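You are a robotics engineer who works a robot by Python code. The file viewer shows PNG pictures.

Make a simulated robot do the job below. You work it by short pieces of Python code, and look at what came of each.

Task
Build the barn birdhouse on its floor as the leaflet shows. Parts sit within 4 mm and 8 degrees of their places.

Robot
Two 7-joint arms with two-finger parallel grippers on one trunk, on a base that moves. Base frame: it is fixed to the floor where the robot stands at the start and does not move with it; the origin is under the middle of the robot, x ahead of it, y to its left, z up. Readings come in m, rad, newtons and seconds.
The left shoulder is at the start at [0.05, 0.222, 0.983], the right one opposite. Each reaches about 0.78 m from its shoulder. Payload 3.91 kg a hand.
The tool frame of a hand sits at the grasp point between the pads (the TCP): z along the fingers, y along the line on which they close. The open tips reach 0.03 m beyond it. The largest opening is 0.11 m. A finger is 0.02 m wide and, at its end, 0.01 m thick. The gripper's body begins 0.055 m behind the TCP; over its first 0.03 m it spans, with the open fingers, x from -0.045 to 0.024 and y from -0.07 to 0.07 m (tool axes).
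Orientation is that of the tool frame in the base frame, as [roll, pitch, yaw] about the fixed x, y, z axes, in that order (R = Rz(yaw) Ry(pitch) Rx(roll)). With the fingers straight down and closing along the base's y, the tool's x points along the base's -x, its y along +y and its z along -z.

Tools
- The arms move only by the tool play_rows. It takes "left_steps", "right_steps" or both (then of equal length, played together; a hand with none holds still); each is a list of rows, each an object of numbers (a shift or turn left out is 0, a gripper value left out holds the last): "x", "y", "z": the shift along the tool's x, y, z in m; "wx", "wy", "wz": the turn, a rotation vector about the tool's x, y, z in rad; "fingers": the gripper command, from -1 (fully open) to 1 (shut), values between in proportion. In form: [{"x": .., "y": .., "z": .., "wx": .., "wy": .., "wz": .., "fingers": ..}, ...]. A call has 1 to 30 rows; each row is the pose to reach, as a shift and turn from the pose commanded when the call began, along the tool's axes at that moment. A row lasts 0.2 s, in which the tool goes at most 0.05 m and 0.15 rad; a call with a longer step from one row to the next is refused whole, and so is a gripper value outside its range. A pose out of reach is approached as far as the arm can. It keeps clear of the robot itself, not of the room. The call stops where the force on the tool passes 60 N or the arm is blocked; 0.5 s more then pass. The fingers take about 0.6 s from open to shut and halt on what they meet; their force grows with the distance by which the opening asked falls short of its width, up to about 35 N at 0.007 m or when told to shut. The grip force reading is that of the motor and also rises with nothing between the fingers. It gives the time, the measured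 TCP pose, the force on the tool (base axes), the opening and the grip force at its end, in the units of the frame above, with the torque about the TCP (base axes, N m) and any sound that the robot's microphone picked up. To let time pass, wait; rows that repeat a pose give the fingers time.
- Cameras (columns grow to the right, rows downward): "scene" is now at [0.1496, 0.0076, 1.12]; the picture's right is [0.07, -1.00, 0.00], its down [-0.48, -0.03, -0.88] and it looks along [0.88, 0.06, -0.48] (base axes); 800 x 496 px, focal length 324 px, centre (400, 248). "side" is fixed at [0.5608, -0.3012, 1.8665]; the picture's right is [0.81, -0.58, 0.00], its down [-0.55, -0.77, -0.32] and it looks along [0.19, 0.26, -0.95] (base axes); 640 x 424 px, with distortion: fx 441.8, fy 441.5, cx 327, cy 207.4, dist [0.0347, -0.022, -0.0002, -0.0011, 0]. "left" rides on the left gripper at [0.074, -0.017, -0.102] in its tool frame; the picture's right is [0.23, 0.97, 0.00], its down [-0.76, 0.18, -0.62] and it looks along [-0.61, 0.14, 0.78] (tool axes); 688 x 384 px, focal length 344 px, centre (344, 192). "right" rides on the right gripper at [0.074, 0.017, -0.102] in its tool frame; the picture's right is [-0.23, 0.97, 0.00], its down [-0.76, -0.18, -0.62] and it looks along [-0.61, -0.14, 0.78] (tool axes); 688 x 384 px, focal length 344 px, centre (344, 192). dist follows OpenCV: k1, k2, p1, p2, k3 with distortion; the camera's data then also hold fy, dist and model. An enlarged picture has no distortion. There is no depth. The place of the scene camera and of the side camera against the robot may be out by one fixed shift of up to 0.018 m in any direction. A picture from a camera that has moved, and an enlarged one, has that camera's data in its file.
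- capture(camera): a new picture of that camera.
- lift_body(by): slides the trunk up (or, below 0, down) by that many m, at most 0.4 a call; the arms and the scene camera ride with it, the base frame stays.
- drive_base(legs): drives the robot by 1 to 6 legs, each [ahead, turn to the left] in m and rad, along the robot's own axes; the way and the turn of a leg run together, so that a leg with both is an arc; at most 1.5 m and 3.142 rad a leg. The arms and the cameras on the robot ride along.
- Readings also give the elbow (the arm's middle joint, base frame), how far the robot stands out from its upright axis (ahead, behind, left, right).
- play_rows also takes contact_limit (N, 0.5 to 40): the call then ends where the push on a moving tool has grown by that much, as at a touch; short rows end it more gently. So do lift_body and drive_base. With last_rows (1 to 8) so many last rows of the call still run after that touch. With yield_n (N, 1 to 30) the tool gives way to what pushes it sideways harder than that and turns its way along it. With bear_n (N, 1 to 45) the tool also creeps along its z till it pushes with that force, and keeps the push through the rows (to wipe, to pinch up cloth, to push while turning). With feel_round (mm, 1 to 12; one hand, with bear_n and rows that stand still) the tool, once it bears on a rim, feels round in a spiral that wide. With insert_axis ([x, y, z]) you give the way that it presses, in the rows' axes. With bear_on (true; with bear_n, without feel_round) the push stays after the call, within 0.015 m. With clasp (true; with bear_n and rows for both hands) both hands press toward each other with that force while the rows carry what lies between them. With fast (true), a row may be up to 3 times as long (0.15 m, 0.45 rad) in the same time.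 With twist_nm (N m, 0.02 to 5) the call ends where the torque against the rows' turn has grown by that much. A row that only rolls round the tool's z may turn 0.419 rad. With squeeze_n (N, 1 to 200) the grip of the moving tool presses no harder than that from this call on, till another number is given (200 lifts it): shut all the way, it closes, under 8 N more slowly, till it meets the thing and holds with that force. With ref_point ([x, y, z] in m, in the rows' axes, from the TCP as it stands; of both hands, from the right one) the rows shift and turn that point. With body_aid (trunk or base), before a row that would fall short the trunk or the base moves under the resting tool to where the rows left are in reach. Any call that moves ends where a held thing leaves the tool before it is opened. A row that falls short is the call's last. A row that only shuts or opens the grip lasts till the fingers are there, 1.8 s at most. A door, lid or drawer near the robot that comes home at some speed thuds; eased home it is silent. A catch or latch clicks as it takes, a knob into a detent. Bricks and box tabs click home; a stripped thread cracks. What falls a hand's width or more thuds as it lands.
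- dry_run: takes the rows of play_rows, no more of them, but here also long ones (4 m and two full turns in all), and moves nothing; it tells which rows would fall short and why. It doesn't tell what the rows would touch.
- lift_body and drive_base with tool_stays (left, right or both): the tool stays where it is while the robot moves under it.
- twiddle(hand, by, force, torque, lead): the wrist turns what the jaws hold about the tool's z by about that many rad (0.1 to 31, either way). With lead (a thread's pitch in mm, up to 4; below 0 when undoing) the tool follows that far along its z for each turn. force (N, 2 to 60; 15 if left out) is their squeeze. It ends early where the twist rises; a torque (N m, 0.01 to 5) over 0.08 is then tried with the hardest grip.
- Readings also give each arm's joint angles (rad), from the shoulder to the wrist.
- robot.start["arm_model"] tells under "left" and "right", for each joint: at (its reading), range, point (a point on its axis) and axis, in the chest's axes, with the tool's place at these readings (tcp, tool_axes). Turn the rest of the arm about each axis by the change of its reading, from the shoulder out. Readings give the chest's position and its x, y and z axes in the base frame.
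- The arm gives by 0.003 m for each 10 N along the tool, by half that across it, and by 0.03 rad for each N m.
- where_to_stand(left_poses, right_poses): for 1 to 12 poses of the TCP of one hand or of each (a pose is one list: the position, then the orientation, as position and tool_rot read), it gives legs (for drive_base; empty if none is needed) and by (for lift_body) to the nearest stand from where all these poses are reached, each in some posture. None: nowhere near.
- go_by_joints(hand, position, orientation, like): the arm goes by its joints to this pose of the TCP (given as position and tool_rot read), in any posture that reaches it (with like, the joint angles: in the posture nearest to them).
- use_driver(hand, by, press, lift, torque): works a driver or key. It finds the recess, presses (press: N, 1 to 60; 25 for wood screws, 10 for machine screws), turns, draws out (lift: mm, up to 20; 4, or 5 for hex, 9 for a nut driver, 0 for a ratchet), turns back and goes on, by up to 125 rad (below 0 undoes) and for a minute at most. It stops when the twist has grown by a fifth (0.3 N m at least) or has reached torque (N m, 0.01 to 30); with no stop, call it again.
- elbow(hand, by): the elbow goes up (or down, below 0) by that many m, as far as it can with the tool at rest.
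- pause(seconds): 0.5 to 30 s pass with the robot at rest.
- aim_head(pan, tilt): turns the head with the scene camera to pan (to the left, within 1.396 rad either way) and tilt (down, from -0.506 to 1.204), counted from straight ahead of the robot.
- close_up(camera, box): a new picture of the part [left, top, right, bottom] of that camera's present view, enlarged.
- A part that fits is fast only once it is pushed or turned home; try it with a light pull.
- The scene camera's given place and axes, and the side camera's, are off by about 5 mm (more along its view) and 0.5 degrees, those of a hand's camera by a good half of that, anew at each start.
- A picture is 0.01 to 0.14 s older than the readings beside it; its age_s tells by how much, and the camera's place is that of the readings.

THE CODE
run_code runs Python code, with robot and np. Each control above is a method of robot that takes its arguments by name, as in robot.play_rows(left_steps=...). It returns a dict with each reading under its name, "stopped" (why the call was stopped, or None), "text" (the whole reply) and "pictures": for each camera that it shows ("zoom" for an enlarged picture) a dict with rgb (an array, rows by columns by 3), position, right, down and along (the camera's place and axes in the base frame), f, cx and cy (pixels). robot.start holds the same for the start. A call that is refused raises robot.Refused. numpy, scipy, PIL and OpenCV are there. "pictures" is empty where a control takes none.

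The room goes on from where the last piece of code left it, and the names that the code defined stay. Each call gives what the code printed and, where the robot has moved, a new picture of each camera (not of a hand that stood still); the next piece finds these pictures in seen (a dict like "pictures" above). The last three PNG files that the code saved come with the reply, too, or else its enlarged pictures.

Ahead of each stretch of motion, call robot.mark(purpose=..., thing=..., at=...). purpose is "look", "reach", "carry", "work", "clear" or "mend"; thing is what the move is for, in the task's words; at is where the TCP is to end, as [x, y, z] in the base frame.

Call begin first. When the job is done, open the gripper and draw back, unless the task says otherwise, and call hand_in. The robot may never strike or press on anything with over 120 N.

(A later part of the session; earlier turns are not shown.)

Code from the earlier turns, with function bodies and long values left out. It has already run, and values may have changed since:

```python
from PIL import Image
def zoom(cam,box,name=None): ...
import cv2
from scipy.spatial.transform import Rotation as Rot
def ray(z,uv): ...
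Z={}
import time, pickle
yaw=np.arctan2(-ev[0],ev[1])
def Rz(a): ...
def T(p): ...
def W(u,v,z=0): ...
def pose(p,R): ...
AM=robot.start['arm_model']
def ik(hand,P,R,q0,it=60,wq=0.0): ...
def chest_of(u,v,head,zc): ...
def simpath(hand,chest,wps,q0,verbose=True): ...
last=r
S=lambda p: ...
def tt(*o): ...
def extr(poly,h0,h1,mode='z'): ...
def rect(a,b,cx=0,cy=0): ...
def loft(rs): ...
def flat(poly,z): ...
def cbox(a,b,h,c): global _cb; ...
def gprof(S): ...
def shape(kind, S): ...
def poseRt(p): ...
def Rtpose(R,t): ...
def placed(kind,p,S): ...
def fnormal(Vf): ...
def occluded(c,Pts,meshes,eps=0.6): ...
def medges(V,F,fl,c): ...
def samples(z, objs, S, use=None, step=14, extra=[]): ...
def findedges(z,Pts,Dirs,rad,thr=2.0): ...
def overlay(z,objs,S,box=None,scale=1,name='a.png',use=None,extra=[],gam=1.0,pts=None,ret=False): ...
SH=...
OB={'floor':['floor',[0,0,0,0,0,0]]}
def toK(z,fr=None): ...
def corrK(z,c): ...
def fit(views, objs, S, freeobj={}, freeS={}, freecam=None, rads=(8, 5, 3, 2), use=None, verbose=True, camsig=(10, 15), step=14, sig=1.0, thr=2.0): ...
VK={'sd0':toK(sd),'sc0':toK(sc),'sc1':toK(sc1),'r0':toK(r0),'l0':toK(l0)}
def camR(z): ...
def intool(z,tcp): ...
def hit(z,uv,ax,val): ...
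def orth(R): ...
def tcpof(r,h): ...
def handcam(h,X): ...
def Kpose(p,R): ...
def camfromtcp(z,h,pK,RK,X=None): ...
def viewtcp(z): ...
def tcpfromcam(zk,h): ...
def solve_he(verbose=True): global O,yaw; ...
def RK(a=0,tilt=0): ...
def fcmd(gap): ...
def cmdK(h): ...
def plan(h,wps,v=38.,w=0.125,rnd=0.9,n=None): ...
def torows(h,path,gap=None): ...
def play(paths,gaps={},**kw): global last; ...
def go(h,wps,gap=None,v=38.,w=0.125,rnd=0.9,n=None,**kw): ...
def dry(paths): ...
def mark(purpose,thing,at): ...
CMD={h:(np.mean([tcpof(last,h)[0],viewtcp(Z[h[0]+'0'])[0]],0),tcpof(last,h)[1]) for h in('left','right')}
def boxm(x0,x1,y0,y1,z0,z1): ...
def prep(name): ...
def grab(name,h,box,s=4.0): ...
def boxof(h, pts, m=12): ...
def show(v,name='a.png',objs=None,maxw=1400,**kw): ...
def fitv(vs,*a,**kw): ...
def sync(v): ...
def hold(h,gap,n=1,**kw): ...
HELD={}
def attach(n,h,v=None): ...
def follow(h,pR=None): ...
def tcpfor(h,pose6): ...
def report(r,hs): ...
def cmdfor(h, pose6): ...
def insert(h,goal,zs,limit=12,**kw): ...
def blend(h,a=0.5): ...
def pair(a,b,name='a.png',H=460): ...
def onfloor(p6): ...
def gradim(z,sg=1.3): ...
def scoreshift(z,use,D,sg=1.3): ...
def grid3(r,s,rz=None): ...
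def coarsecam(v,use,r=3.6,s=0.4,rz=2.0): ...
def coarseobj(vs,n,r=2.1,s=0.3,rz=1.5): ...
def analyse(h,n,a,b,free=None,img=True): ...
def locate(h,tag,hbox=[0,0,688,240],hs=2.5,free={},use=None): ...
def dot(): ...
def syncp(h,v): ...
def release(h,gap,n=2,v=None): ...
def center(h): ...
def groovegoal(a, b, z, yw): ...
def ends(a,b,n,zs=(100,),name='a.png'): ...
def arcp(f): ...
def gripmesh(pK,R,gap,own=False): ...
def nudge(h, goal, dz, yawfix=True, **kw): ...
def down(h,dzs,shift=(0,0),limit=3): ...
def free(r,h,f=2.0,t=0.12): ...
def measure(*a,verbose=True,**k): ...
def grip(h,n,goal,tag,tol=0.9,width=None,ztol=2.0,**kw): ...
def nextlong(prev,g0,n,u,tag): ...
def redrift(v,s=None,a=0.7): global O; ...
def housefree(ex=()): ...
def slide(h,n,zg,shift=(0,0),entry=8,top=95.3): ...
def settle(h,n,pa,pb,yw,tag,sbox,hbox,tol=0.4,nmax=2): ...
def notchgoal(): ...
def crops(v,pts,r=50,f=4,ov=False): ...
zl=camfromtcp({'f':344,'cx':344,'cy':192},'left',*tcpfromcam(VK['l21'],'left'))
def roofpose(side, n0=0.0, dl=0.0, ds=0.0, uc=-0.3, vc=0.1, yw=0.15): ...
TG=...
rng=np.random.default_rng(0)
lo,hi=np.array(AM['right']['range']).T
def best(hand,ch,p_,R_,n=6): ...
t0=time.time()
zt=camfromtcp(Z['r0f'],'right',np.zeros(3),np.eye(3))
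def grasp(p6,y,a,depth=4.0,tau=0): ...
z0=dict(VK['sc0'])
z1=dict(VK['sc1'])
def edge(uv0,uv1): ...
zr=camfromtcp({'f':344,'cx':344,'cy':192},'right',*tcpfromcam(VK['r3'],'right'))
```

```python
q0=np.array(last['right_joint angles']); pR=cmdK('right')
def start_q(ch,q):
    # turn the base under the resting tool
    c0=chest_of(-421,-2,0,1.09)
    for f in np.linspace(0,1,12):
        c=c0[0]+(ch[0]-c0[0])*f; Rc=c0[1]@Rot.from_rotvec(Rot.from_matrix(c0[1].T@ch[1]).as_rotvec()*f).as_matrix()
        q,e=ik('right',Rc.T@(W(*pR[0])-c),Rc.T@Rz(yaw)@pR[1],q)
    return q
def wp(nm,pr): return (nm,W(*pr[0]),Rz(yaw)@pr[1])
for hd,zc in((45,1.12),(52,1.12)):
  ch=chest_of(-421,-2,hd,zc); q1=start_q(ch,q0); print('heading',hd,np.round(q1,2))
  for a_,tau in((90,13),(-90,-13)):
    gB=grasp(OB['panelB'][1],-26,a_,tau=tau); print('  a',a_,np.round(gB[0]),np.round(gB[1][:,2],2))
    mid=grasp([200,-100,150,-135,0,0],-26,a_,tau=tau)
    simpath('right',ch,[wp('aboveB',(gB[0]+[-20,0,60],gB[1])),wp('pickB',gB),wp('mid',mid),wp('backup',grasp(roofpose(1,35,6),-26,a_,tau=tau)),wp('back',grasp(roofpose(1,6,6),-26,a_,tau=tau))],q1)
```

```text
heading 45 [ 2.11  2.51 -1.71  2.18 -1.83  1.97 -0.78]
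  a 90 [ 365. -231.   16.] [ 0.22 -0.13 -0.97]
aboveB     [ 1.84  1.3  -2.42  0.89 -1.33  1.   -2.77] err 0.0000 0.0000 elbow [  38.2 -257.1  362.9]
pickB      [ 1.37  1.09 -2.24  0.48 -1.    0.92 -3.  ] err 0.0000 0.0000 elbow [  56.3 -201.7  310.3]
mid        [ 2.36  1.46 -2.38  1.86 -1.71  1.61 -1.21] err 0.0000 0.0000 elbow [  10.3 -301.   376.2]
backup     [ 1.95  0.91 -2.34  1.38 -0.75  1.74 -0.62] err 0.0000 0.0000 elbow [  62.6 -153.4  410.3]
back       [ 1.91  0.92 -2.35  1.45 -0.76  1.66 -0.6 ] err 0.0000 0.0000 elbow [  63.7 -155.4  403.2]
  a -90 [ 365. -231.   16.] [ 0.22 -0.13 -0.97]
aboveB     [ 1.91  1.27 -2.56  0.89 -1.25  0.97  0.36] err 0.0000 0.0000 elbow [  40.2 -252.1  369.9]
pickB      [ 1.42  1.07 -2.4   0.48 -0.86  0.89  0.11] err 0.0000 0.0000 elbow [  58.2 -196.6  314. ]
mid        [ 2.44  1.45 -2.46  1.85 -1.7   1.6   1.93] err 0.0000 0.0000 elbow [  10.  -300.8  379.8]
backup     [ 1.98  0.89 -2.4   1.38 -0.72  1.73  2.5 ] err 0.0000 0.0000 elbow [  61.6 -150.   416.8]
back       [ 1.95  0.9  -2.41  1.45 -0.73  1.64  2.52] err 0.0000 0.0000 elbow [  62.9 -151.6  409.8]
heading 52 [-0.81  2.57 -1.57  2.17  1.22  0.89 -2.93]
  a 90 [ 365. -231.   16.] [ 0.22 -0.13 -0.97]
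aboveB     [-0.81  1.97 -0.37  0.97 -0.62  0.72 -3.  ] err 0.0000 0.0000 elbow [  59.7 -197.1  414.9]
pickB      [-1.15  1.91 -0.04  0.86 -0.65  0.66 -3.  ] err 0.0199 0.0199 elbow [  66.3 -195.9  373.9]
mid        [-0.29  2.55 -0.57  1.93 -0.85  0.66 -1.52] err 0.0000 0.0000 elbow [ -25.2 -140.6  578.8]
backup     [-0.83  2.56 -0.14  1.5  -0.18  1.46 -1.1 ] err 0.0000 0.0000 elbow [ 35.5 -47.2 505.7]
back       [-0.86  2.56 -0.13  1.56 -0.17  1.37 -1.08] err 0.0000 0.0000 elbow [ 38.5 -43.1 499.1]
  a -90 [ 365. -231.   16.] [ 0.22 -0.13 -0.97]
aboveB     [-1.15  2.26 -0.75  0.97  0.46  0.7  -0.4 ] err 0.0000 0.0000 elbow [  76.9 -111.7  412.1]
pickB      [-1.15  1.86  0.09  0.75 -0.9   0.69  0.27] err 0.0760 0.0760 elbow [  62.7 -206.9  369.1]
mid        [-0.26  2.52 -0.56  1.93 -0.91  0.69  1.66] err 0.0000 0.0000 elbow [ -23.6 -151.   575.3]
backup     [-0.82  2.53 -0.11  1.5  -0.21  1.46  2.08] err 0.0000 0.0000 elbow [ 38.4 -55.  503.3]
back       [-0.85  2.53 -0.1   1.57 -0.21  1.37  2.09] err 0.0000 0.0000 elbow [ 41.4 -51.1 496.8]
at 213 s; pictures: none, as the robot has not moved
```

```python
cen=np.array([-421,-2,0.])
for hd,zc in((50,1.10),(56,1.10),(56,1.12)):
    Q=Rz(-np.radians(hd)); pre=(cen+Q@(np.array([200,-200,200.])-cen),Q@RK(-180))
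    o=simpath('right',chest_of(-421,-2,0,1.09),[wp('pre',pre)],q0); print(np.round(pre[0]))
    ch=chest_of(-421,-2,hd,zc); tau=-14; a_=-90
    gB=grasp(OB['panelB'][1],-26,a_,tau=tau); mid=grasp([200,-100,150,-135,0,0],-26,a_,tau=tau)
    simpath('right',ch,[wp('aboveB',(gB[0]+[-20,0,60],gB[1])),wp('pickB',gB),wp('mid',mid),wp('backup',grasp(roofpose(1,35,6),-26,a_,tau=tau)),wp('back',grasp(roofpose(1,6,6),-26,a_,tau=tau)),
       wp('mid2',(np.array([200,0,160.]),RK(-200))),wp('mid3',(np.array([224,5,80.]),RK(-100))),wp('pickA',grasp(OB['panelA'][1],30,-90))],o[-1][1])
print(robot.where_to_stand(right_poses=[pose(W(*gB[0]),Rz(yaw)@gB[1])])['text'])
```

```text
pre        [ 2.29  1.87 -1.83  1.61 -1.77  2.01  0.59] err 0.0000 0.0000 elbow [-420.6 -514.   271.8]
[-174. -605.  200.]
aboveB     [ 2.09  1.52 -2.43  1.   -1.58  1.12  0.4 ] err 0.0000 0.0000 elbow [  28.5 -273.6  332.7]
pickB      [ 1.65  1.29 -2.51  0.71 -1.03  0.86  0.21] err 0.0000 0.0000 elbow [  59.4 -214.4  324.1]
mid        [ 2.47  1.66 -2.3   1.92 -1.82  1.83  1.89] err 0.0000 0.0000 elbow [  11.5 -295.5  315.1]
backup     [ 2.07  1.07 -2.4   1.47 -0.78  1.79  2.58] err 0.0000 0.0000 elbow [  68.2 -159.7  394.8]
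back       [ 2.04  1.08 -2.41  1.54 -0.79  1.71  2.6 ] err 0.0000 0.0000 elbow [  69.1 -161.9  388.2]
mid2       [ 2.25  1.37 -2.31  1.62 -1.45  1.5   1.42] err 0.0000 0.0000 elbow [  44.5 -242.6  367.7]
mid3       [ 2.    1.28 -2.34  1.47 -1.41  1.24 -0.4 ] err 0.0000 0.0000 elbow [  58.5 -213.   361.6]
pickA      [ 1.77  1.11 -2.35  1.36 -1.33  1.02 -0.64] err 0.0000 0.0000 elbow [  73.7 -164.1  347.4]
pre        [ 2.05  2.02 -1.57  1.63 -1.76  2.01  0.55] err 0.0000 0.0000 elbow [-469.  -501.4  271.6]
[-238. -628.  200.]
aboveB     [ 2.03  1.74 -2.18  1.04 -1.77  1.22  0.36] err 0.0000 0.0000 elbow [  22.3 -271.7  307. ]
pickB      [ 1.79  1.47 -2.57  0.77 -1.14  0.86  0.22] err 0.0000 0.0000 elbow [  59.6 -214.7  324.6]
mid        [ 2.24  1.85 -1.99  1.97 -1.89  1.93  1.83] err 0.0000 0.0000 elbow [   7.1 -285.3  285.8]
backup     [ 2.04  1.32 -2.24  1.56 -0.91  1.89  2.68] err 0.0000 0.0000 elbow [  74.6 -173.   361.8]
back       [ 2.    1.33 -2.26  1.63 -0.92  1.8   2.7 ] err 0.0000 0.0000 elbow [  74.2 -175.9  356.5]
mid2       [ 2.19  1.61 -2.12  1.69 -1.58  1.65  1.42] err 0.0000 0.0000 elbow [  44.5 -242.3  327.7]
mid3       [ 2.04  1.51 -2.27  1.55 -1.54  1.34 -0.39] err 0.0000 0.0000 elbow [  56.7 -220.8  336. ]
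pickA      [ 1.84  1.32 -2.37  1.44 -1.42  1.05 -0.62] err 0.0000 0.0000 elbow [  76.8 -170.4  341.7]
pre        [ 2.05  2.02 -1.57  1.63 -1.76  2.01  0.55] err 0.0000 0.0000 elbow [-469.  -501.4  271.6]
[-238. -628.  200.]
aboveB     [ 2.04  1.72 -2.29  1.02 -1.71  1.14  0.37] err 0.0000 0.0000 elbow [  25.7 -267.5  327.3]
pickB      [ 1.61  1.41 -2.56  0.71 -0.94  0.79  0.15] err 0.0000 0.0000 elbow [  66.4 -198.9  337.8]
mid        [ 2.18  1.86 -2.    1.98 -1.9   1.86  1.85] err 0.0000 0.0000 elbow [   3.5 -289.2  306.5]
backup     [ 1.99  1.31 -2.24  1.56 -0.92  1.84  2.65] err 0.0000 0.0000 elbow [  76.1 -169.5  378.2]
back       [ 1.94  1.32 -2.26  1.62 -0.94  1.75  2.66] err 0.0000 0.0000 elbow [  76.  -171.1  373.2]
mid2       [ 2.14  1.61 -2.13  1.7  -1.59  1.58  1.42] err 0.0000 0.0000 elbow [  44.  -243.   346.5]
mid3       [ 1.98  1.49 -2.28  1.53 -1.53  1.26 -0.39] err 0.0000 0.0000 elbow [  59.2 -215.8  356. ]
pickA      [ 1.77  1.28 -2.37  1.41 -1.39  0.98 -0.63] err 0.0000 0.0000 elbow [  79.6 -160.8  357.3]
legs: None
by: None
at 213 s; pictures: scene, side
```

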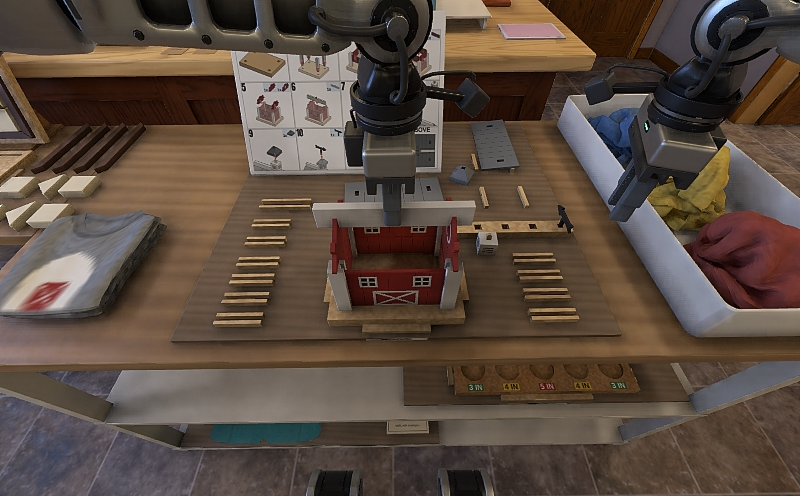

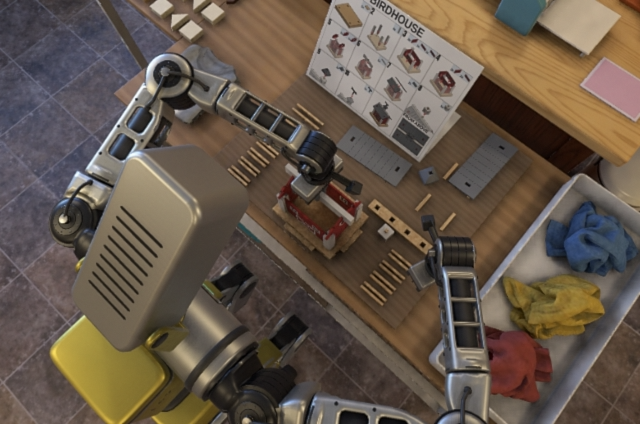

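```python
def emul(seq,hd,dz=0,dc=(0,0),pre=[]):
    Q=Rz(-np.radians(hd)); c2=cen+[dc[0],dc[1],0]
    return pre+[(cen+Q@(np.array(p_)-c2)-[0,0,dz],Q@R_) for p_,R_ in seq]
for hd,tau in((50,-14),(50,-20)):
    gB=grasp(OB['panelB'][1],-26,-90,tau=tau); mid=grasp([200,-100,150,-135,0,0],-26,-90,tau=tau)
    seq=[(np.array([200,-200,170.]),RK(-180)),(gB[0]+[-20,0,60],gB[1]),gB,(gB[0]+[-20,0,60],gB[1]),mid,grasp(roofpose(1,35,6),-26,-90,tau=tau),grasp(roofpose(1,6,6),-26,-90,tau=tau)]
    print(hd,tau); dry({'right':emul(seq,hd,10)})
dot()
```

```text
50 -14
right hand would fall short: row 6, 7 (row 6: joint 6, 7 at its end (1 is at the shoulder); short by 0.013 m and 0.541 rad; another posture of the arm reaches the last pose; with body_aid the robot looks for a place from which the rows are in reach)
50 -20
right hand would fall short: row 6, 7 (row 6: joint 6, 7 at its end (1 is at the shoulder); short by 0.015 m and 0.593 rad; another posture of the arm reaches the last pose; with body_aid the robot looks for a place from which the rows are in reach)
at 213 s; pictures: scene, side, a.png
```

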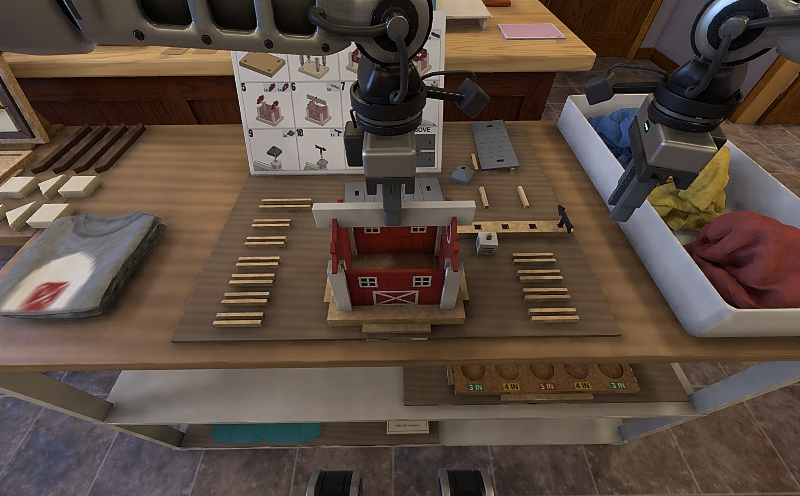

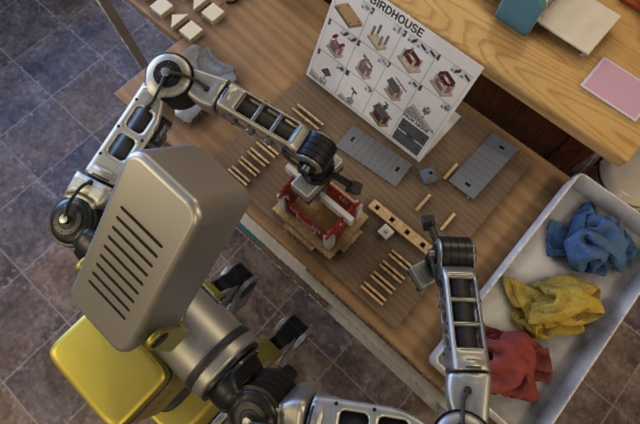

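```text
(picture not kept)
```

```python
for a_,tau in((-90,-14),(90,14)):
  for up in(80,140):
    hd=50; gB=grasp(OB['panelB'][1],-26,a_,tau=tau); mid=grasp([200,-100,150,-135,0,0],-26,a_,tau=tau)
    s1=[(np.array([200,-200,170.]),RK(-180 if a_<0 else -15)),(gB[0]+[-20,0,60],gB[1]),gB,(gB[0]+[-60,0,80],gB[1])]
    s2=[mid,grasp(roofpose(1,35,6),-26,a_,tau=tau),grasp(roofpose(1,6,6),-26,a_,tau=tau)]
    print(a_,up,end=' '); dry({'right':emul(s1,hd,10)+emul(s2,hd,up)})
dot()
```

```text
-90 80 right hand would fall short: row 6, 7 (row 6: joint 6, 7 at its end (1 is at the shoulder); short by 0.015 m and 0.611 rad; another posture of the arm reaches the last pose; with body_aid the robot looks for a place from which the rows are in reach)
-90 140 right hand would fall short: row 6, 7 (row 6: joint 6, 7 at its end (1 is at the shoulder); short by 0.019 m and 0.733 rad; another posture of the arm reaches the last pose; with body_aid the robot looks for a place from which the rows are in reach)
90 80 every row is in reach
90 140 every row is in reach
at 213 s; pictures: scene, side, a.png
```

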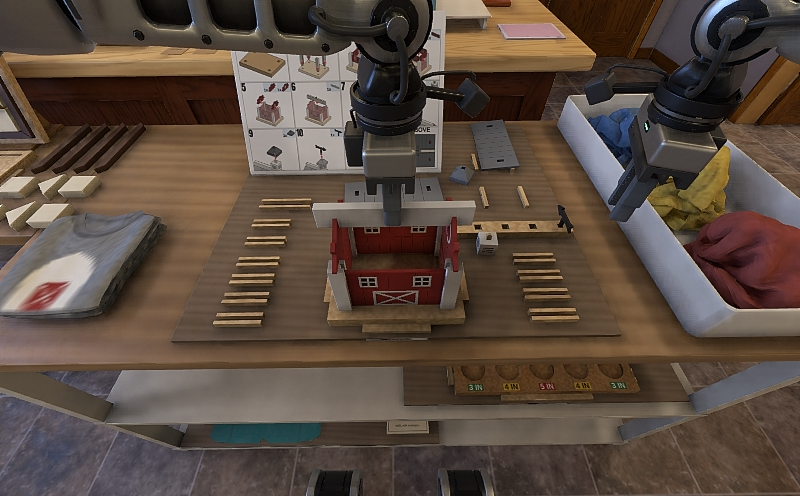

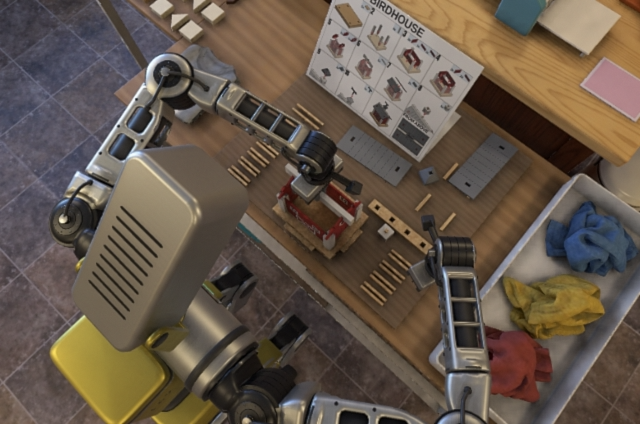

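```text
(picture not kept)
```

```python
for hd,tau,up in((50,14,10),(50,10,10),(50,10,60),(50,6,60),(55,8,60)):
    a_=90; gB=grasp(OB['panelB'][1],-26,a_,tau=tau); mid=grasp([200,-100,150,-135,0,0],-26,a_,tau=tau)
    s1=[(np.array([200,-200,170.]),RK(-15)),(gB[0]+[-20,0,60],gB[1]),gB,(gB[0]+[-60,0,80],gB[1])]
    s2=[mid,grasp(roofpose(1,35,6),-26,a_,tau=tau),grasp(roofpose(1,6,6),-26,a_,tau=tau)]
    print(hd,tau,up,end=' '); dry({'right':emul(s1,hd,0)+emul(s2,hd,up)})
for hd,up,dc in((0,0,(0,0)),(0,100,(0,0)),(0,0,(-60,0))):
  for d in(0,35):
    s=[(np.array([0,-100,260.]),RK(-90)),grasp(roofpose(-1,60,6),d,-90),grasp(roofpose(-1,6,6),d,-90)]
    print('front',hd,up,dc,d,end=' '); dry({'right':emul(s,hd,up,dc)})
dot()
```

```text
50 14 10 every row is in reach
50 10 10 every row is in reach
50 10 60 every row is in reach
50 6 60 right hand would fall short: row 3 (row 3: joint 7 at its end (1 is at the shoulder); short by 0.019 m and 0.0 rad; another posture of the arm reaches the last pose; with body_aid the robot looks for a place from which the rows are in reach)
55 8 60 every row is in reach
front 0 0 (0, 0) 0 right hand would fall short: row 1, 2, 3 (row 1: the arm would meet the other arm; short by 0.029 m and 0.052 rad; another posture of the arm reaches the last pose; with body_aid the robot looks for a place from which the rows are in reach)
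front 0 0 (0, 0) 35 right hand would fall short: row 1, 2, 3 (row 1: the arm would meet the other arm; short by 0.029 m and 0.052 rad; another posture of the arm reaches the last pose; with body_aid the robot looks for a place from which the rows are in reach)
front 0 100 (0, 0) 0 right hand would fall short: row 2, 3 (row 2: the arm would meet the other arm; short by 0.159 m and 0.716 rad; another posture of the arm reaches the last pose; with body_aid the robot looks for a place from which the rows are in reach)
front 0 100 (0, 0) 35 right hand would fall short: row 2, 3 (row 2: the arm would meet the other arm; short by 0.183 m and 0.716 rad; another posture of the arm reaches the last pose; with body_aid the robot looks for a place from which the rows are in reach)
front 0 0 (-60, 0) 0 right hand would fall short: row 2, 3 (row 2: the arm would meet the other arm; short by 0.131 m and 0.593 rad; another posture of the arm reaches the last pose; with body_aid the robot looks for a place from which the rows are in reach)
front 0 0 (-60, 0) 35 right hand would fall short: row 2, 3 (row 2: the arm would meet the other arm; short by 0.154 m and 0.611 rad; another posture of the arm reaches the last pose; with body_aid the robot looks for a place from which the rows are in reach)
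at 213 s; pictures: scene, side, a.png
```

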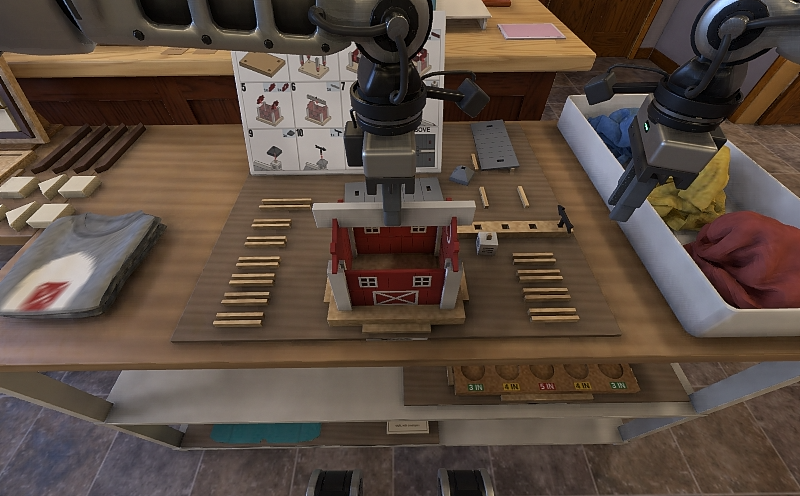

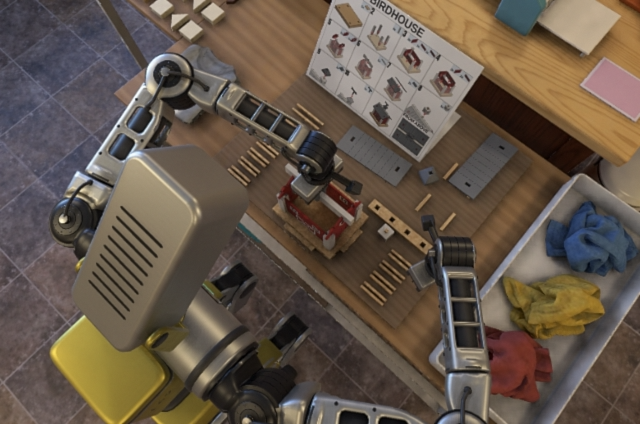

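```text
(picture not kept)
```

```python
mark('clear','ridge beam',(-130,270,260))
r=release('left',26,v='l47'); p,R=cmdK('left')
HD=54; pre=emul([(np.array([200,-200,190.]),RK(-25))],HD)[0]; print(pre[0])
pl=plan('left',[([p[0],p[1],222],R),([-130,270,260],RK(75))],v=30,rnd=0.8)
pr=plan('right',[(cmdK('right')[0]+[-20,-30,45],None),pre],v=34,rnd=0.8,n=len(pl))
t=robot.dry_run(left_steps=torows('left',pl),right_steps=torows('right',pr))['text']; print(t)
if t.startswith('every'):
    r=play({'left':pl,'right':pr},{'right':90})
    grab('s48','scene',[295,170,505,335],6.0); coarsecam('s48',None,1.8,0.3,0)
    fitv(['s48'],dict(housefree(),beam=[0.6,0.3,0.1,0.2,0.1,0.3]),rads=(5,4,3,2),camsig=(1,1.5),verbose=False); print({k_:np.round(OB[k_][1],1).tolist() for k_ in('beam','gableP','gableH','floor')})
    Image.fromarray(Z['s48']['rgb']).resize((840,660)).save('a.png')
    mark('reach','far roof panel',(200,-200,190))
    r=robot.drive_base(legs=[[0.0,float(np.radians(HD))]]); print(r['stopped'],r['robot x, y, heading'])
    r=robot.aim_head(pan=float(-np.radians(HD+17)),tilt=0.82); last=r
    for h in('left','right'): CMD[h]=tcpof(r,h)
    report(r,['right','left'])
```

```text
left t 213.4 K [ -1.    2.3 164.6] off cmd [-1.6 -0.2  2.3] [-0.11 -0.   -0.2 ] F [ 1.  -0.  -0.2] T [ 0.03 -0.02  0.01] gap 0.0262 0.1 q [ 1.81  0.26 -1.76  1.64 -1.35  1.43 -0.21]
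[-216.1707 -620.781   190.    ]
every row is in reach
left t 216.6 K [-130.3  271.3  259.8] off cmd [-0.3  1.3 -0.2] [-0.27 -0.14  0.11] F [ 0.3 -0.1  0. ] T [0.01 0.01 0.01] gap 0.0262 0.1 q [ 2.07  1.32 -1.57  2.31 -1.14  1.83 -0.78]
right t 216.6 K [-218.1 -619.3  191.7] off cmd [-1.9  1.5  1.7] [ 0.23  0.31 -0.03] F [ 0.1 -0.1 -0.1] T [ 0.03 -0.01  0.01] gap 0.0903 0.0 q [ 1.77  1.98 -1.47  1.64 -1.63  1.86 -2.12]
{'beam': [-1.4, 0.2, 121.5, 0.1, 0.0, 0.4], 'gableP': [-1.3, 75.2, 83.5, 89.6, -0.3, -0.0], 'gableH': [-0.8, -75.1, 83.3, 90.1, 0.0, 0.0], 'floor': [-0.5, 0.1, 0.0, 0.0, 0.0, 0.0]}
None [0.3493, -0.0952, 1.148]
right t 221.3 K [ 200.5 -198.2  191.7] off cmd [0. 0. 0.] [0. 0. 0.] F [0.5 0.5 0.4] T [ 0.02 -0.02  0.02] gap 0.0903 0.0 q [ 1.77  1.98 -1.47  1.64 -1.63  1.86 -2.12]
left t 221.3 K [-470.2  393.3  258.1] off cmd [0. 0. 0.] [0. 0. 0.] F [-0.3  0.6 -0.1] T [0.01 0.03 0.01] gap 0.0262 0.1 q [ 2.07  1.31 -1.57  2.31 -1.14  1.83 -0.78]
at 221 s; pictures: scene, right, left, side, a.png
```

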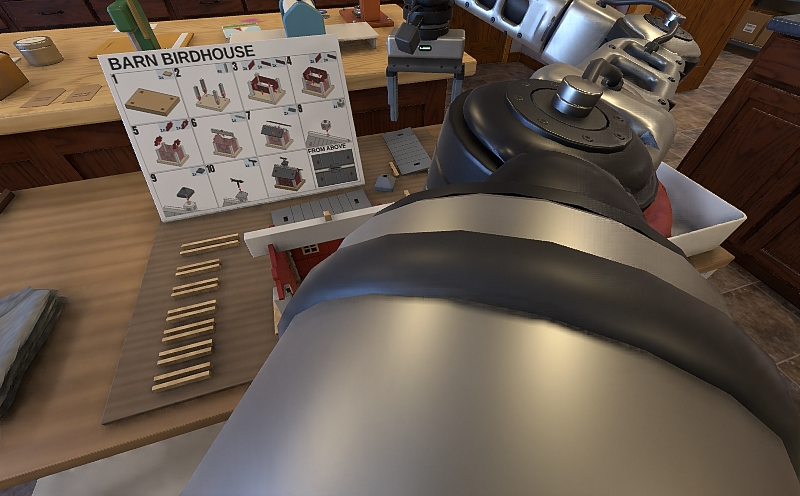

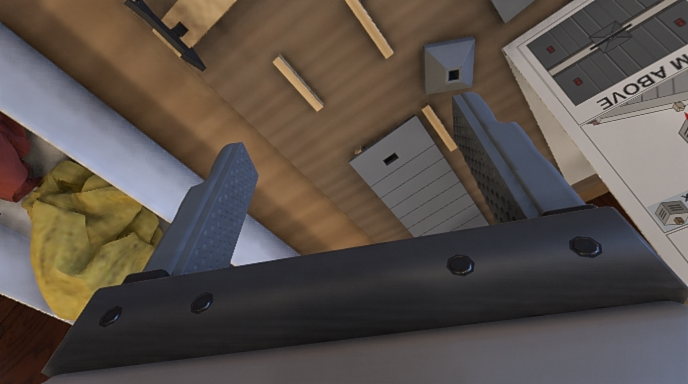

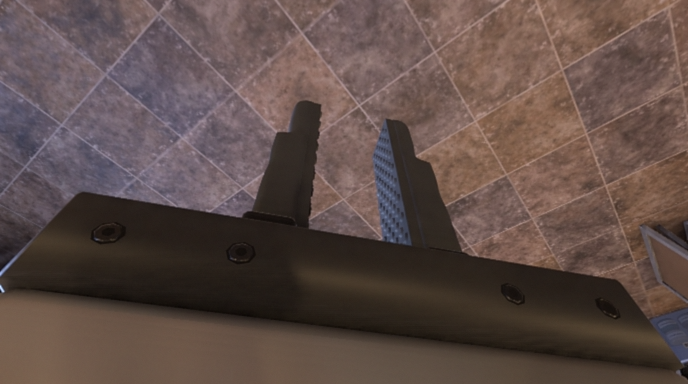

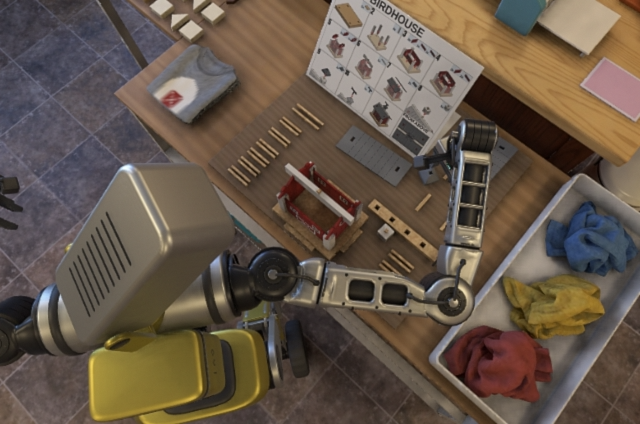

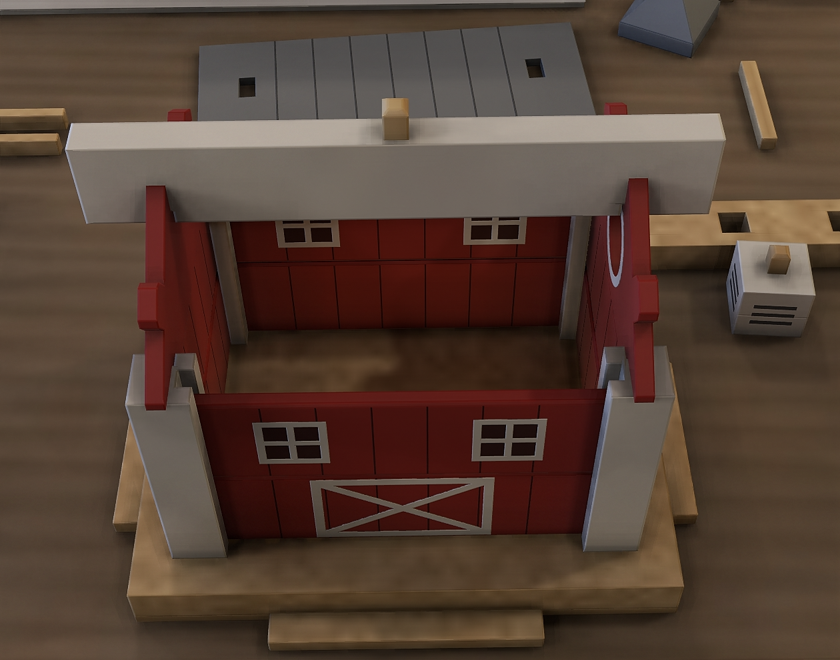

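```python
OB['barB']=['box_60_8_8',np.array([325,-180,-21,0,0,0.])]
locate('right','49',hbox=[100,0,560,240],hs=4.0,free={'panelB':[1,1,0.5,0.5,0.5,0.2]}); syncp('right','r49')
for tau in(3,5,7,9):
  for dz in(0,-40):
    gB=grasp(OB['panelB'][1],-28,90,tau=tau,depth=3.2); o=np.array([0,0,-dz])
    print(tau,dz,np.round(gB[0]),end=' '); dry({'right':[(gB[0]+[-20,0,60]+o,gB[1]),(gB[0]+o,gB[1]),(gB[0]+o+[3,0,-3],Rz(0.02)@gB[1])]})
dot()
```

```text
r49 272 med|r| 0.35; 
panelB   [ 397.32 -235.72  -15.21  -91.63   -7.37    0.25] +- [0.3  0.18 0.42 0.12 0.37 0.19]
coarse [-1.6 -0.4 -0.4] tcp seen [ 198.62 -198.76  191.12] read [ 200.12 -198.33  191.36] rot err [-0.01  0.   -0.04]
3 0 [ 368. -231.   16.] right hand would fall short: row 2, 3 (row 2: joint 7 at its end (1 is at the shoulder); short by 0.041 m and 0.0 rad; the last pose is in reach with the trunk moved by -0.05 m; with body_aid the robot looks for a place from which the rows are in reach)
3 -40 [ 368. -231.   16.] right hand would fall short: row 2, 3 (row 2: joint 7 at its end (1 is at the shoulder); short by 0.029 m and 0.0 rad; the last pose is in reach with the trunk moved by -0.05 m; with body_aid the robot looks for a place from which the rows are in reach)
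5 0 [ 367. -231.   16.] right hand would fall short: row 2, 3 (row 2: joint 7 at its end (1 is at the shoulder); short by 0.024 m and 0.0 rad; another posture of the arm reaches the last pose; with body_aid the robot looks for a place from which the rows are in reach)
5 -40 [ 367. -231.   16.] right hand would fall short: row 2, 3 (row 2: joint 7 at its end (1 is at the shoulder); short by 0.01 m and 0.0 rad; another posture of the arm reaches the last pose; with body_aid the robot looks for a place from which the rows are in reach)
7 0 [ 366. -231.   17.] right hand would fall short: row 2, 3 (row 2: joint 7 at its end (1 is at the shoulder); short by 0.008 m and 0.0 rad; another posture of the arm reaches the last pose; with body_aid the robot looks for a place from which the rows are in reach)
7 -40 [ 366. -231.   17.] every row is in reach
9 0 [ 365. -231.   17.] every row is in reach
9 -40 [ 365. -231.   17.] every row is in reach
at 221 s; pictures: scene, side, a.png
```

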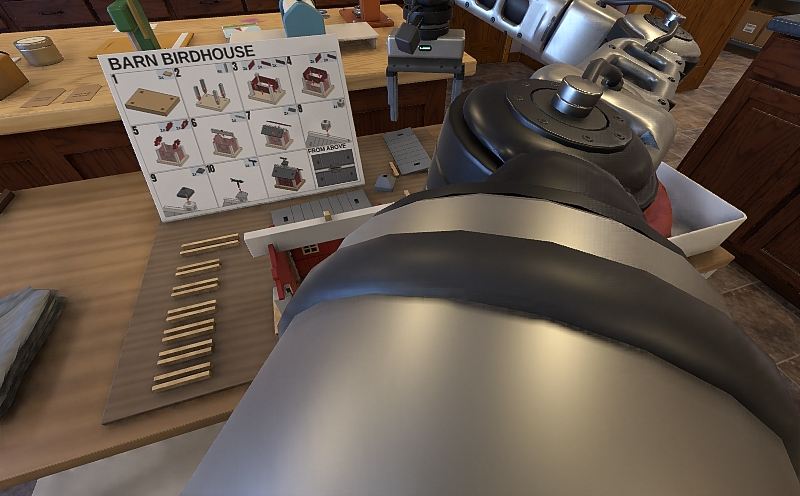

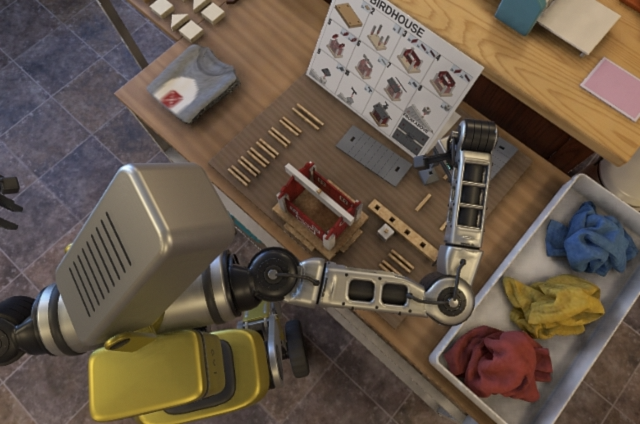

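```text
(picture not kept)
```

```python
gB=grasp(OB['panelB'][1],-26.5,90,tau=10,depth=3.2)
mark('reach','far roof panel',gB[0])
pa=plan('right',[(gB[0]+[-15,0,65],gB[1]),(gB[0]+[0,0,12],gB[1])],v=28,rnd=0.9); dry({'right':pa})
r=play({'right':pa},{'right':91})
p,R=locate('right','50',hbox=[60,0,620,240],hs=3.0); print('goal',gB[0]); show('r50',maxw=1200)
```

```text
every row is in reach
right t 223.9 K [ 367.9 -231.7   29. ] off cmd [ 2.  -1.   0.3] [-0.05 -0.04 -0.07] F [ 0.1 -0.1 -0.1] T [-0.02 -0.01 -0.02] gap 0.0903 0.0 q [ 1.33  1.43 -1.83  0.66 -1.35  1.1  -2.95]
r50 71 med|r| 0.12; 
coarse [-1.2 -0.8 -0.4] tcp seen [ 366.86 -231.68   28.8 ] read [ 368.2  -231.03   29.  ] rot err [-0.05 -0.04 -0.04]
goal [ 365.8902 -230.6852   16.7658]
at 224 s; pictures: scene, right, side, a.png
```

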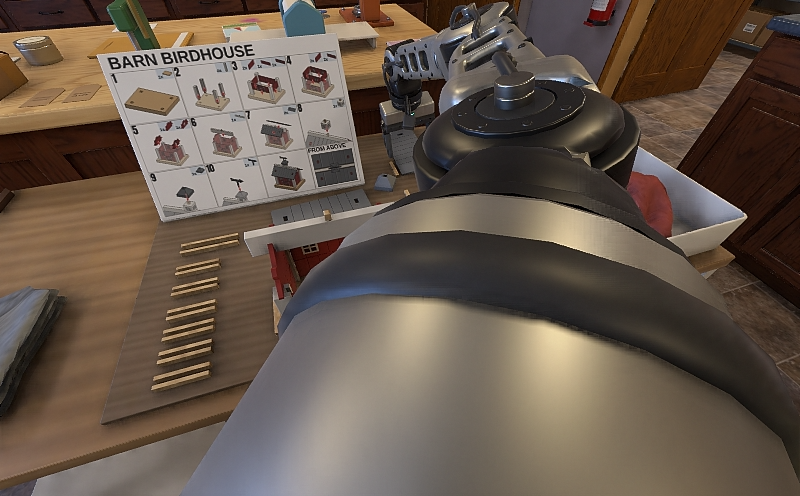

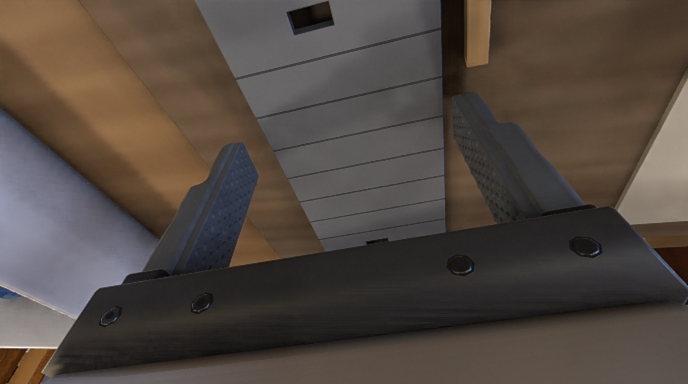

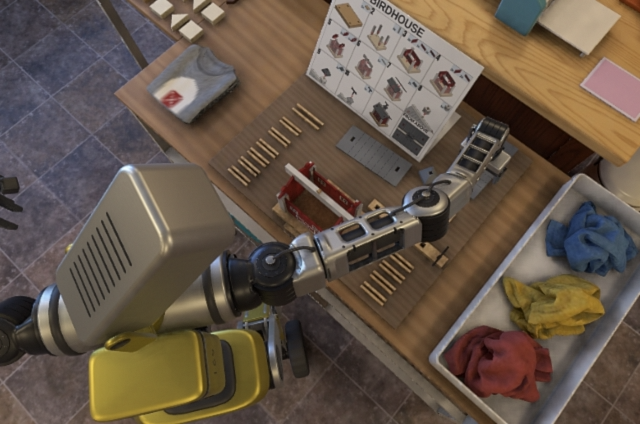

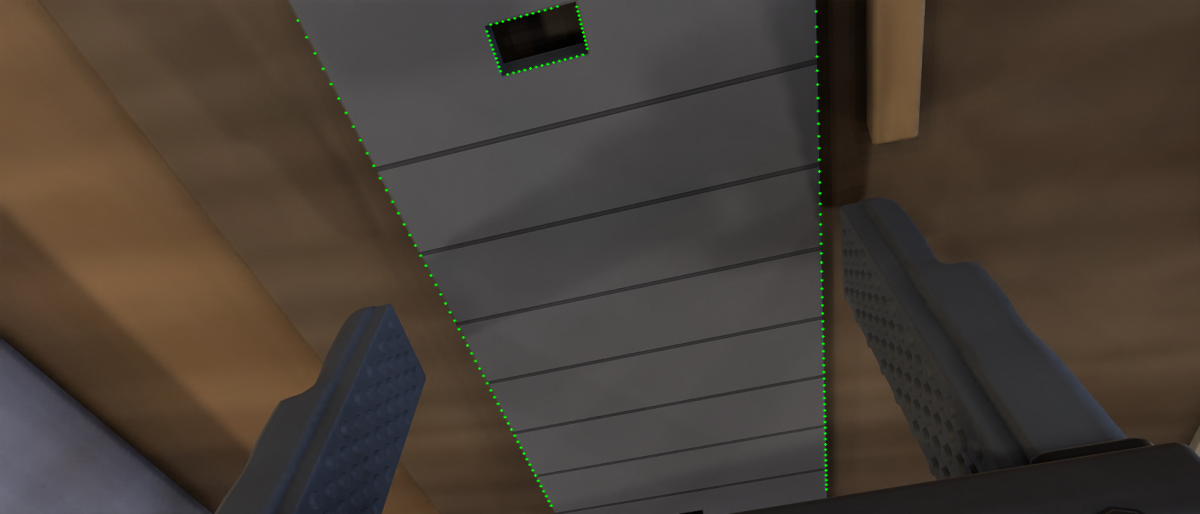

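```python
syncp('right','r50')
r=play({'right':[(gB[0]+[0,0,dz],gB[1]) for dz in(8,4,2,0.5,-1,-2.5,-4)]},contact_limit=2.5)
p,R=locate('right','51',hbox=[60,0,620,240],hs=3.0)
def inpanel(n,p,R,gap):
    Rp,tp=poseRt(OB[n][1])
    for s_ in(-1,1): print('finger',s_,'tip corners in panel frame',[np.round((p+R@[x,s_*gap/2,29.3]-tp)@Rp,1).tolist() for x in(9.6,-9.6)],'low z',np.round((p+R@[9.6,s_*(gap/2+9),29.3])[2],1))
inpanel('panelB',p,R,90.3); dot()
```

```text
right t 225.4 K [ 366.1 -231.1   20. ] off cmd [ 0.2 -0.4  7.3] [-0.05 -0.04 -0.07] F [ 0.5 -0.6 -1. ] T [ 0.04  0.   -0.02] gap 0.0903 0.2 q [ 1.3   1.43 -1.84  0.66 -1.32  1.07 -2.95]
  stopped: stopped in row 5 (right hand): the force on the tool changed by as much as was asked; the commanded pose now lies on the row's line, as far along as the tool got ["stopped in row 5 (right hand): the force on the tool changed by as much as was asked; the commanded pose now lies on the row's line, as far along as the tool got"]
r51 69 med|r| 0.12; 
coarse [-1.6 -0.4 -0.8] tcp seen [ 364.52 -230.68   18.26] read [ 366.04 -230.38   19.35] rot err [ 0.07 -0.01  0.03]
finger -1 tip corners in panel frame [[45.4, -37.3, 3.2], [45.4, -18.4, 6.5]] low z -5.1
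finger 1 tip corners in panel frame [[-44.9, -37.3, 3.2], [-44.9, -18.4, 6.5]] low z -18.9
at 225 s; pictures: scene, right, side, a.png
```

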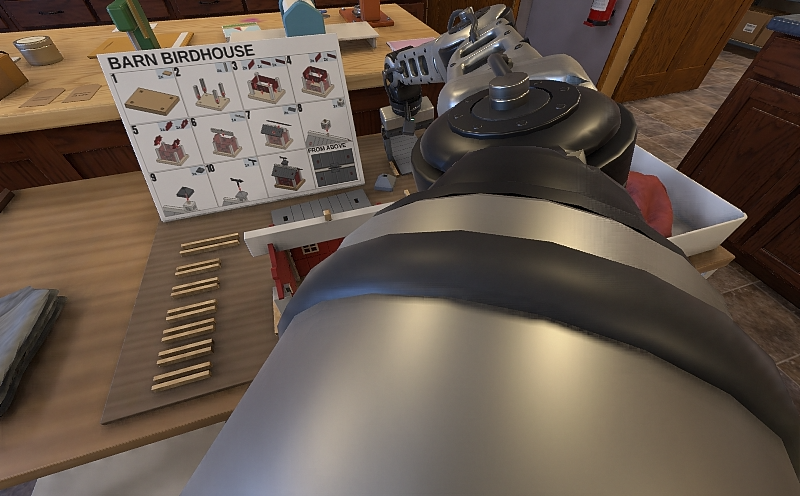

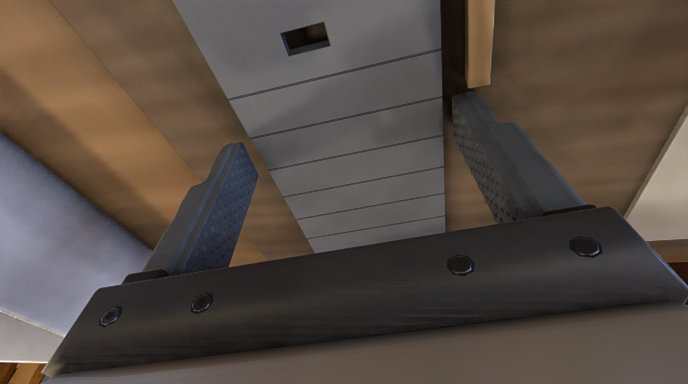

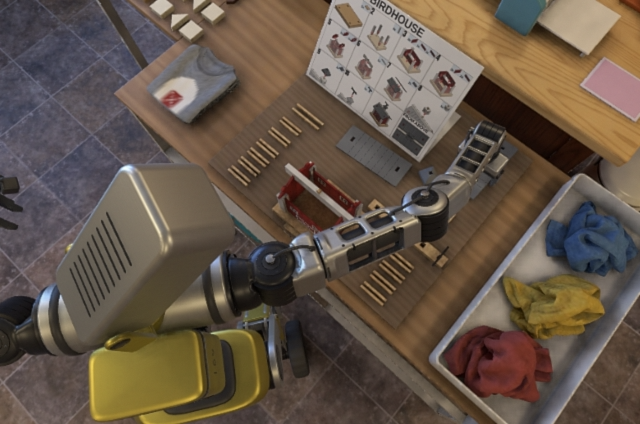

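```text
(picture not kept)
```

```python
syncp('right','r51'); pc,Rc=cmdK('right')
r=play({'right':[(pc+[0.8,0,-1.6],Rc)]*2},{'right':85})
r=hold('right',0)
p,R=locate('right','52',hbox=[60,0,620,240],hs=3.0); inpanel('panelB',p,R,last['right_finger_gap']*1000)
a=zoom('right',[200,100,315,190]); b=zoom('right',[400,60,515,150])
Image.fromarray(np.concatenate([a['rgb'],b['rgb']],1)).save('a.png')
```

```text
right t 225.9 K [ 367.  -230.8   18.1] off cmd [ 1.7 -0.1  1.5] [ 0.16  0.06 -0.05] F [-1.3  0.6  3.4] T [0.16 0.07 0.09] gap 0.085 0.0 q [ 1.29  1.42 -1.84  0.64 -1.31  1.07 -2.96]
right t 226.8 K [ 367.2 -231.7   18.4] off cmd [ 1.9 -1.1  1.8] [0.27 0.06 0.03] F [-0.2  0.6  4.6] T [ 0.06  0.05 -0.03] gap 0.0809 34.8 q [ 1.28  1.41 -1.83  0.63 -1.3   1.07 -2.97]
r52 60 med|r| 0.17; 
coarse [-1.6  0.  -0.8] tcp seen [ 365.27 -230.52   17.5 ] read [ 366.94 -230.66   18.05] rot err [0.25 0.06 0.14]
finger -1 tip corners in panel frame [[40.3, -36.5, 2.3], [40.2, -17.6, 5.6]] low z -6.7
finger 1 tip corners in panel frame [[-40.6, -36.7, 2.6], [-40.7, -17.7, 6.0]] low z -18.9
at 227 s; pictures: scene, right, side, a.png
```

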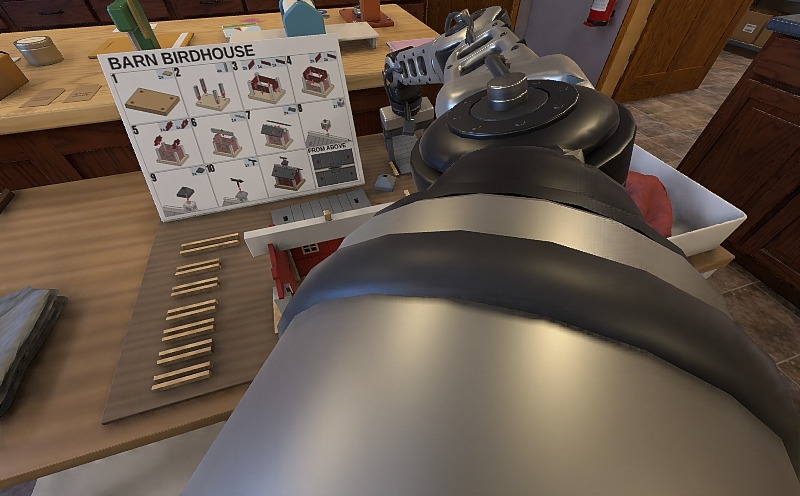

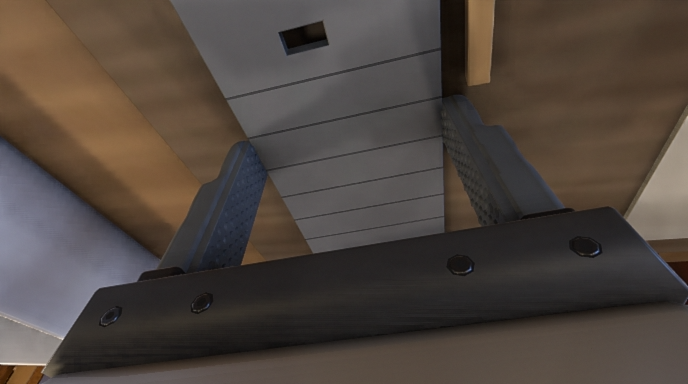

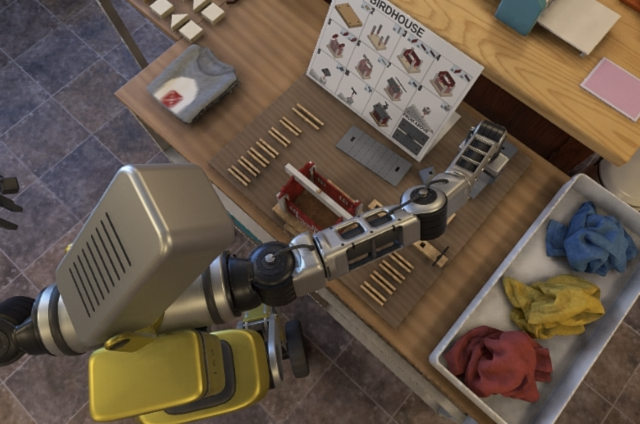

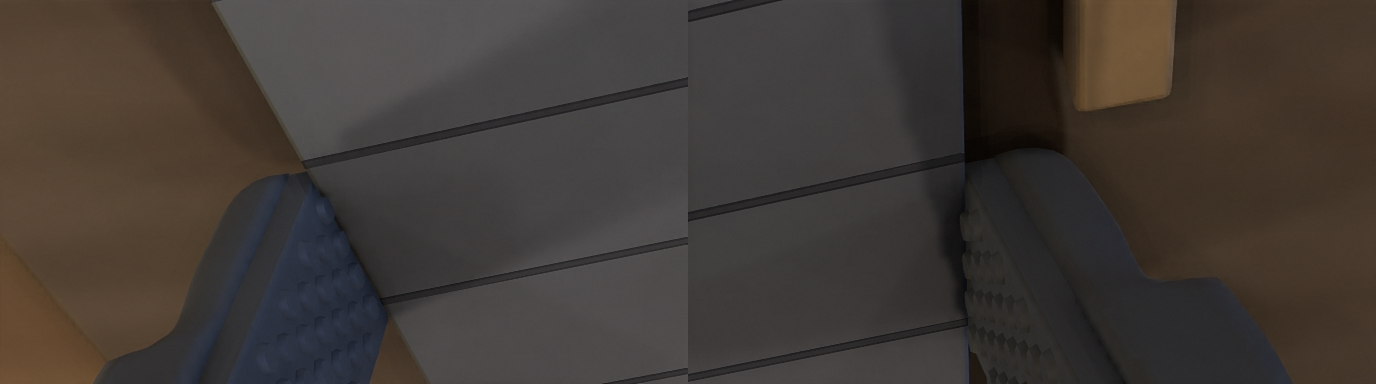

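```python
attach('panelB','right','r52'); syncp('right','r52'); pc,Rc=cmdK('right')
mark('carry','far roof panel',grasp(roofpose(1,6,6),-26.5,90,tau=10)[0])
r=play({'right':[(pc+[0,0,dz],gB[1]) for dz in(3,8,14,18)]})
grab('r53','right',[60,0,620,240],3.0); follow('right',tcpfromcam(VK['r53'],'right')); old=HELD['right']
fitv(['r53'],{'panelB':[1,1,1,1,1,1]},freecam=[],rads=(6,4,3,2),use=['panelB']); attach('panelB','right','r53'); print('turned in hand by',np.degrees(cv2.Rodrigues(orth(HELD['right'][1]@old[1].T))[0].ravel())); show('r53',maxw=800)
```

```text
in hand [-26.01  -0.26  38.06] [[0.001, -0.985, -0.174], [-1.0, -0.002, 0.005], [-0.005, 0.174, -0.985]]
right t 228.1 K [ 367.  -230.    36.6] off cmd [1.7 0.5 1.1] [-0.22  0.14 -0.05] F [-0.3 -0.3  0.6] T [0.03 0.03 0.03] gap 0.0809 35.0 q [ 1.35  1.45 -1.81  0.69 -1.4   1.12 -2.93]
r53 61 med|r| 0.11; 
panelB   [ 399.17 -235.81    3.93  -91.73   -7.7     0.39] +- [0.12 0.08 0.24 0.08 0.39 0.22]
in hand [-26.    -0.28  38.07] [[0.002, -0.985, -0.174], [-1.0, -0.002, 0.002], [-0.002, 0.174, -0.985]]
turned in hand by [-0.1663  0.0266  0.0523]
at 228 s; pictures: scene, right, side, a.png
```

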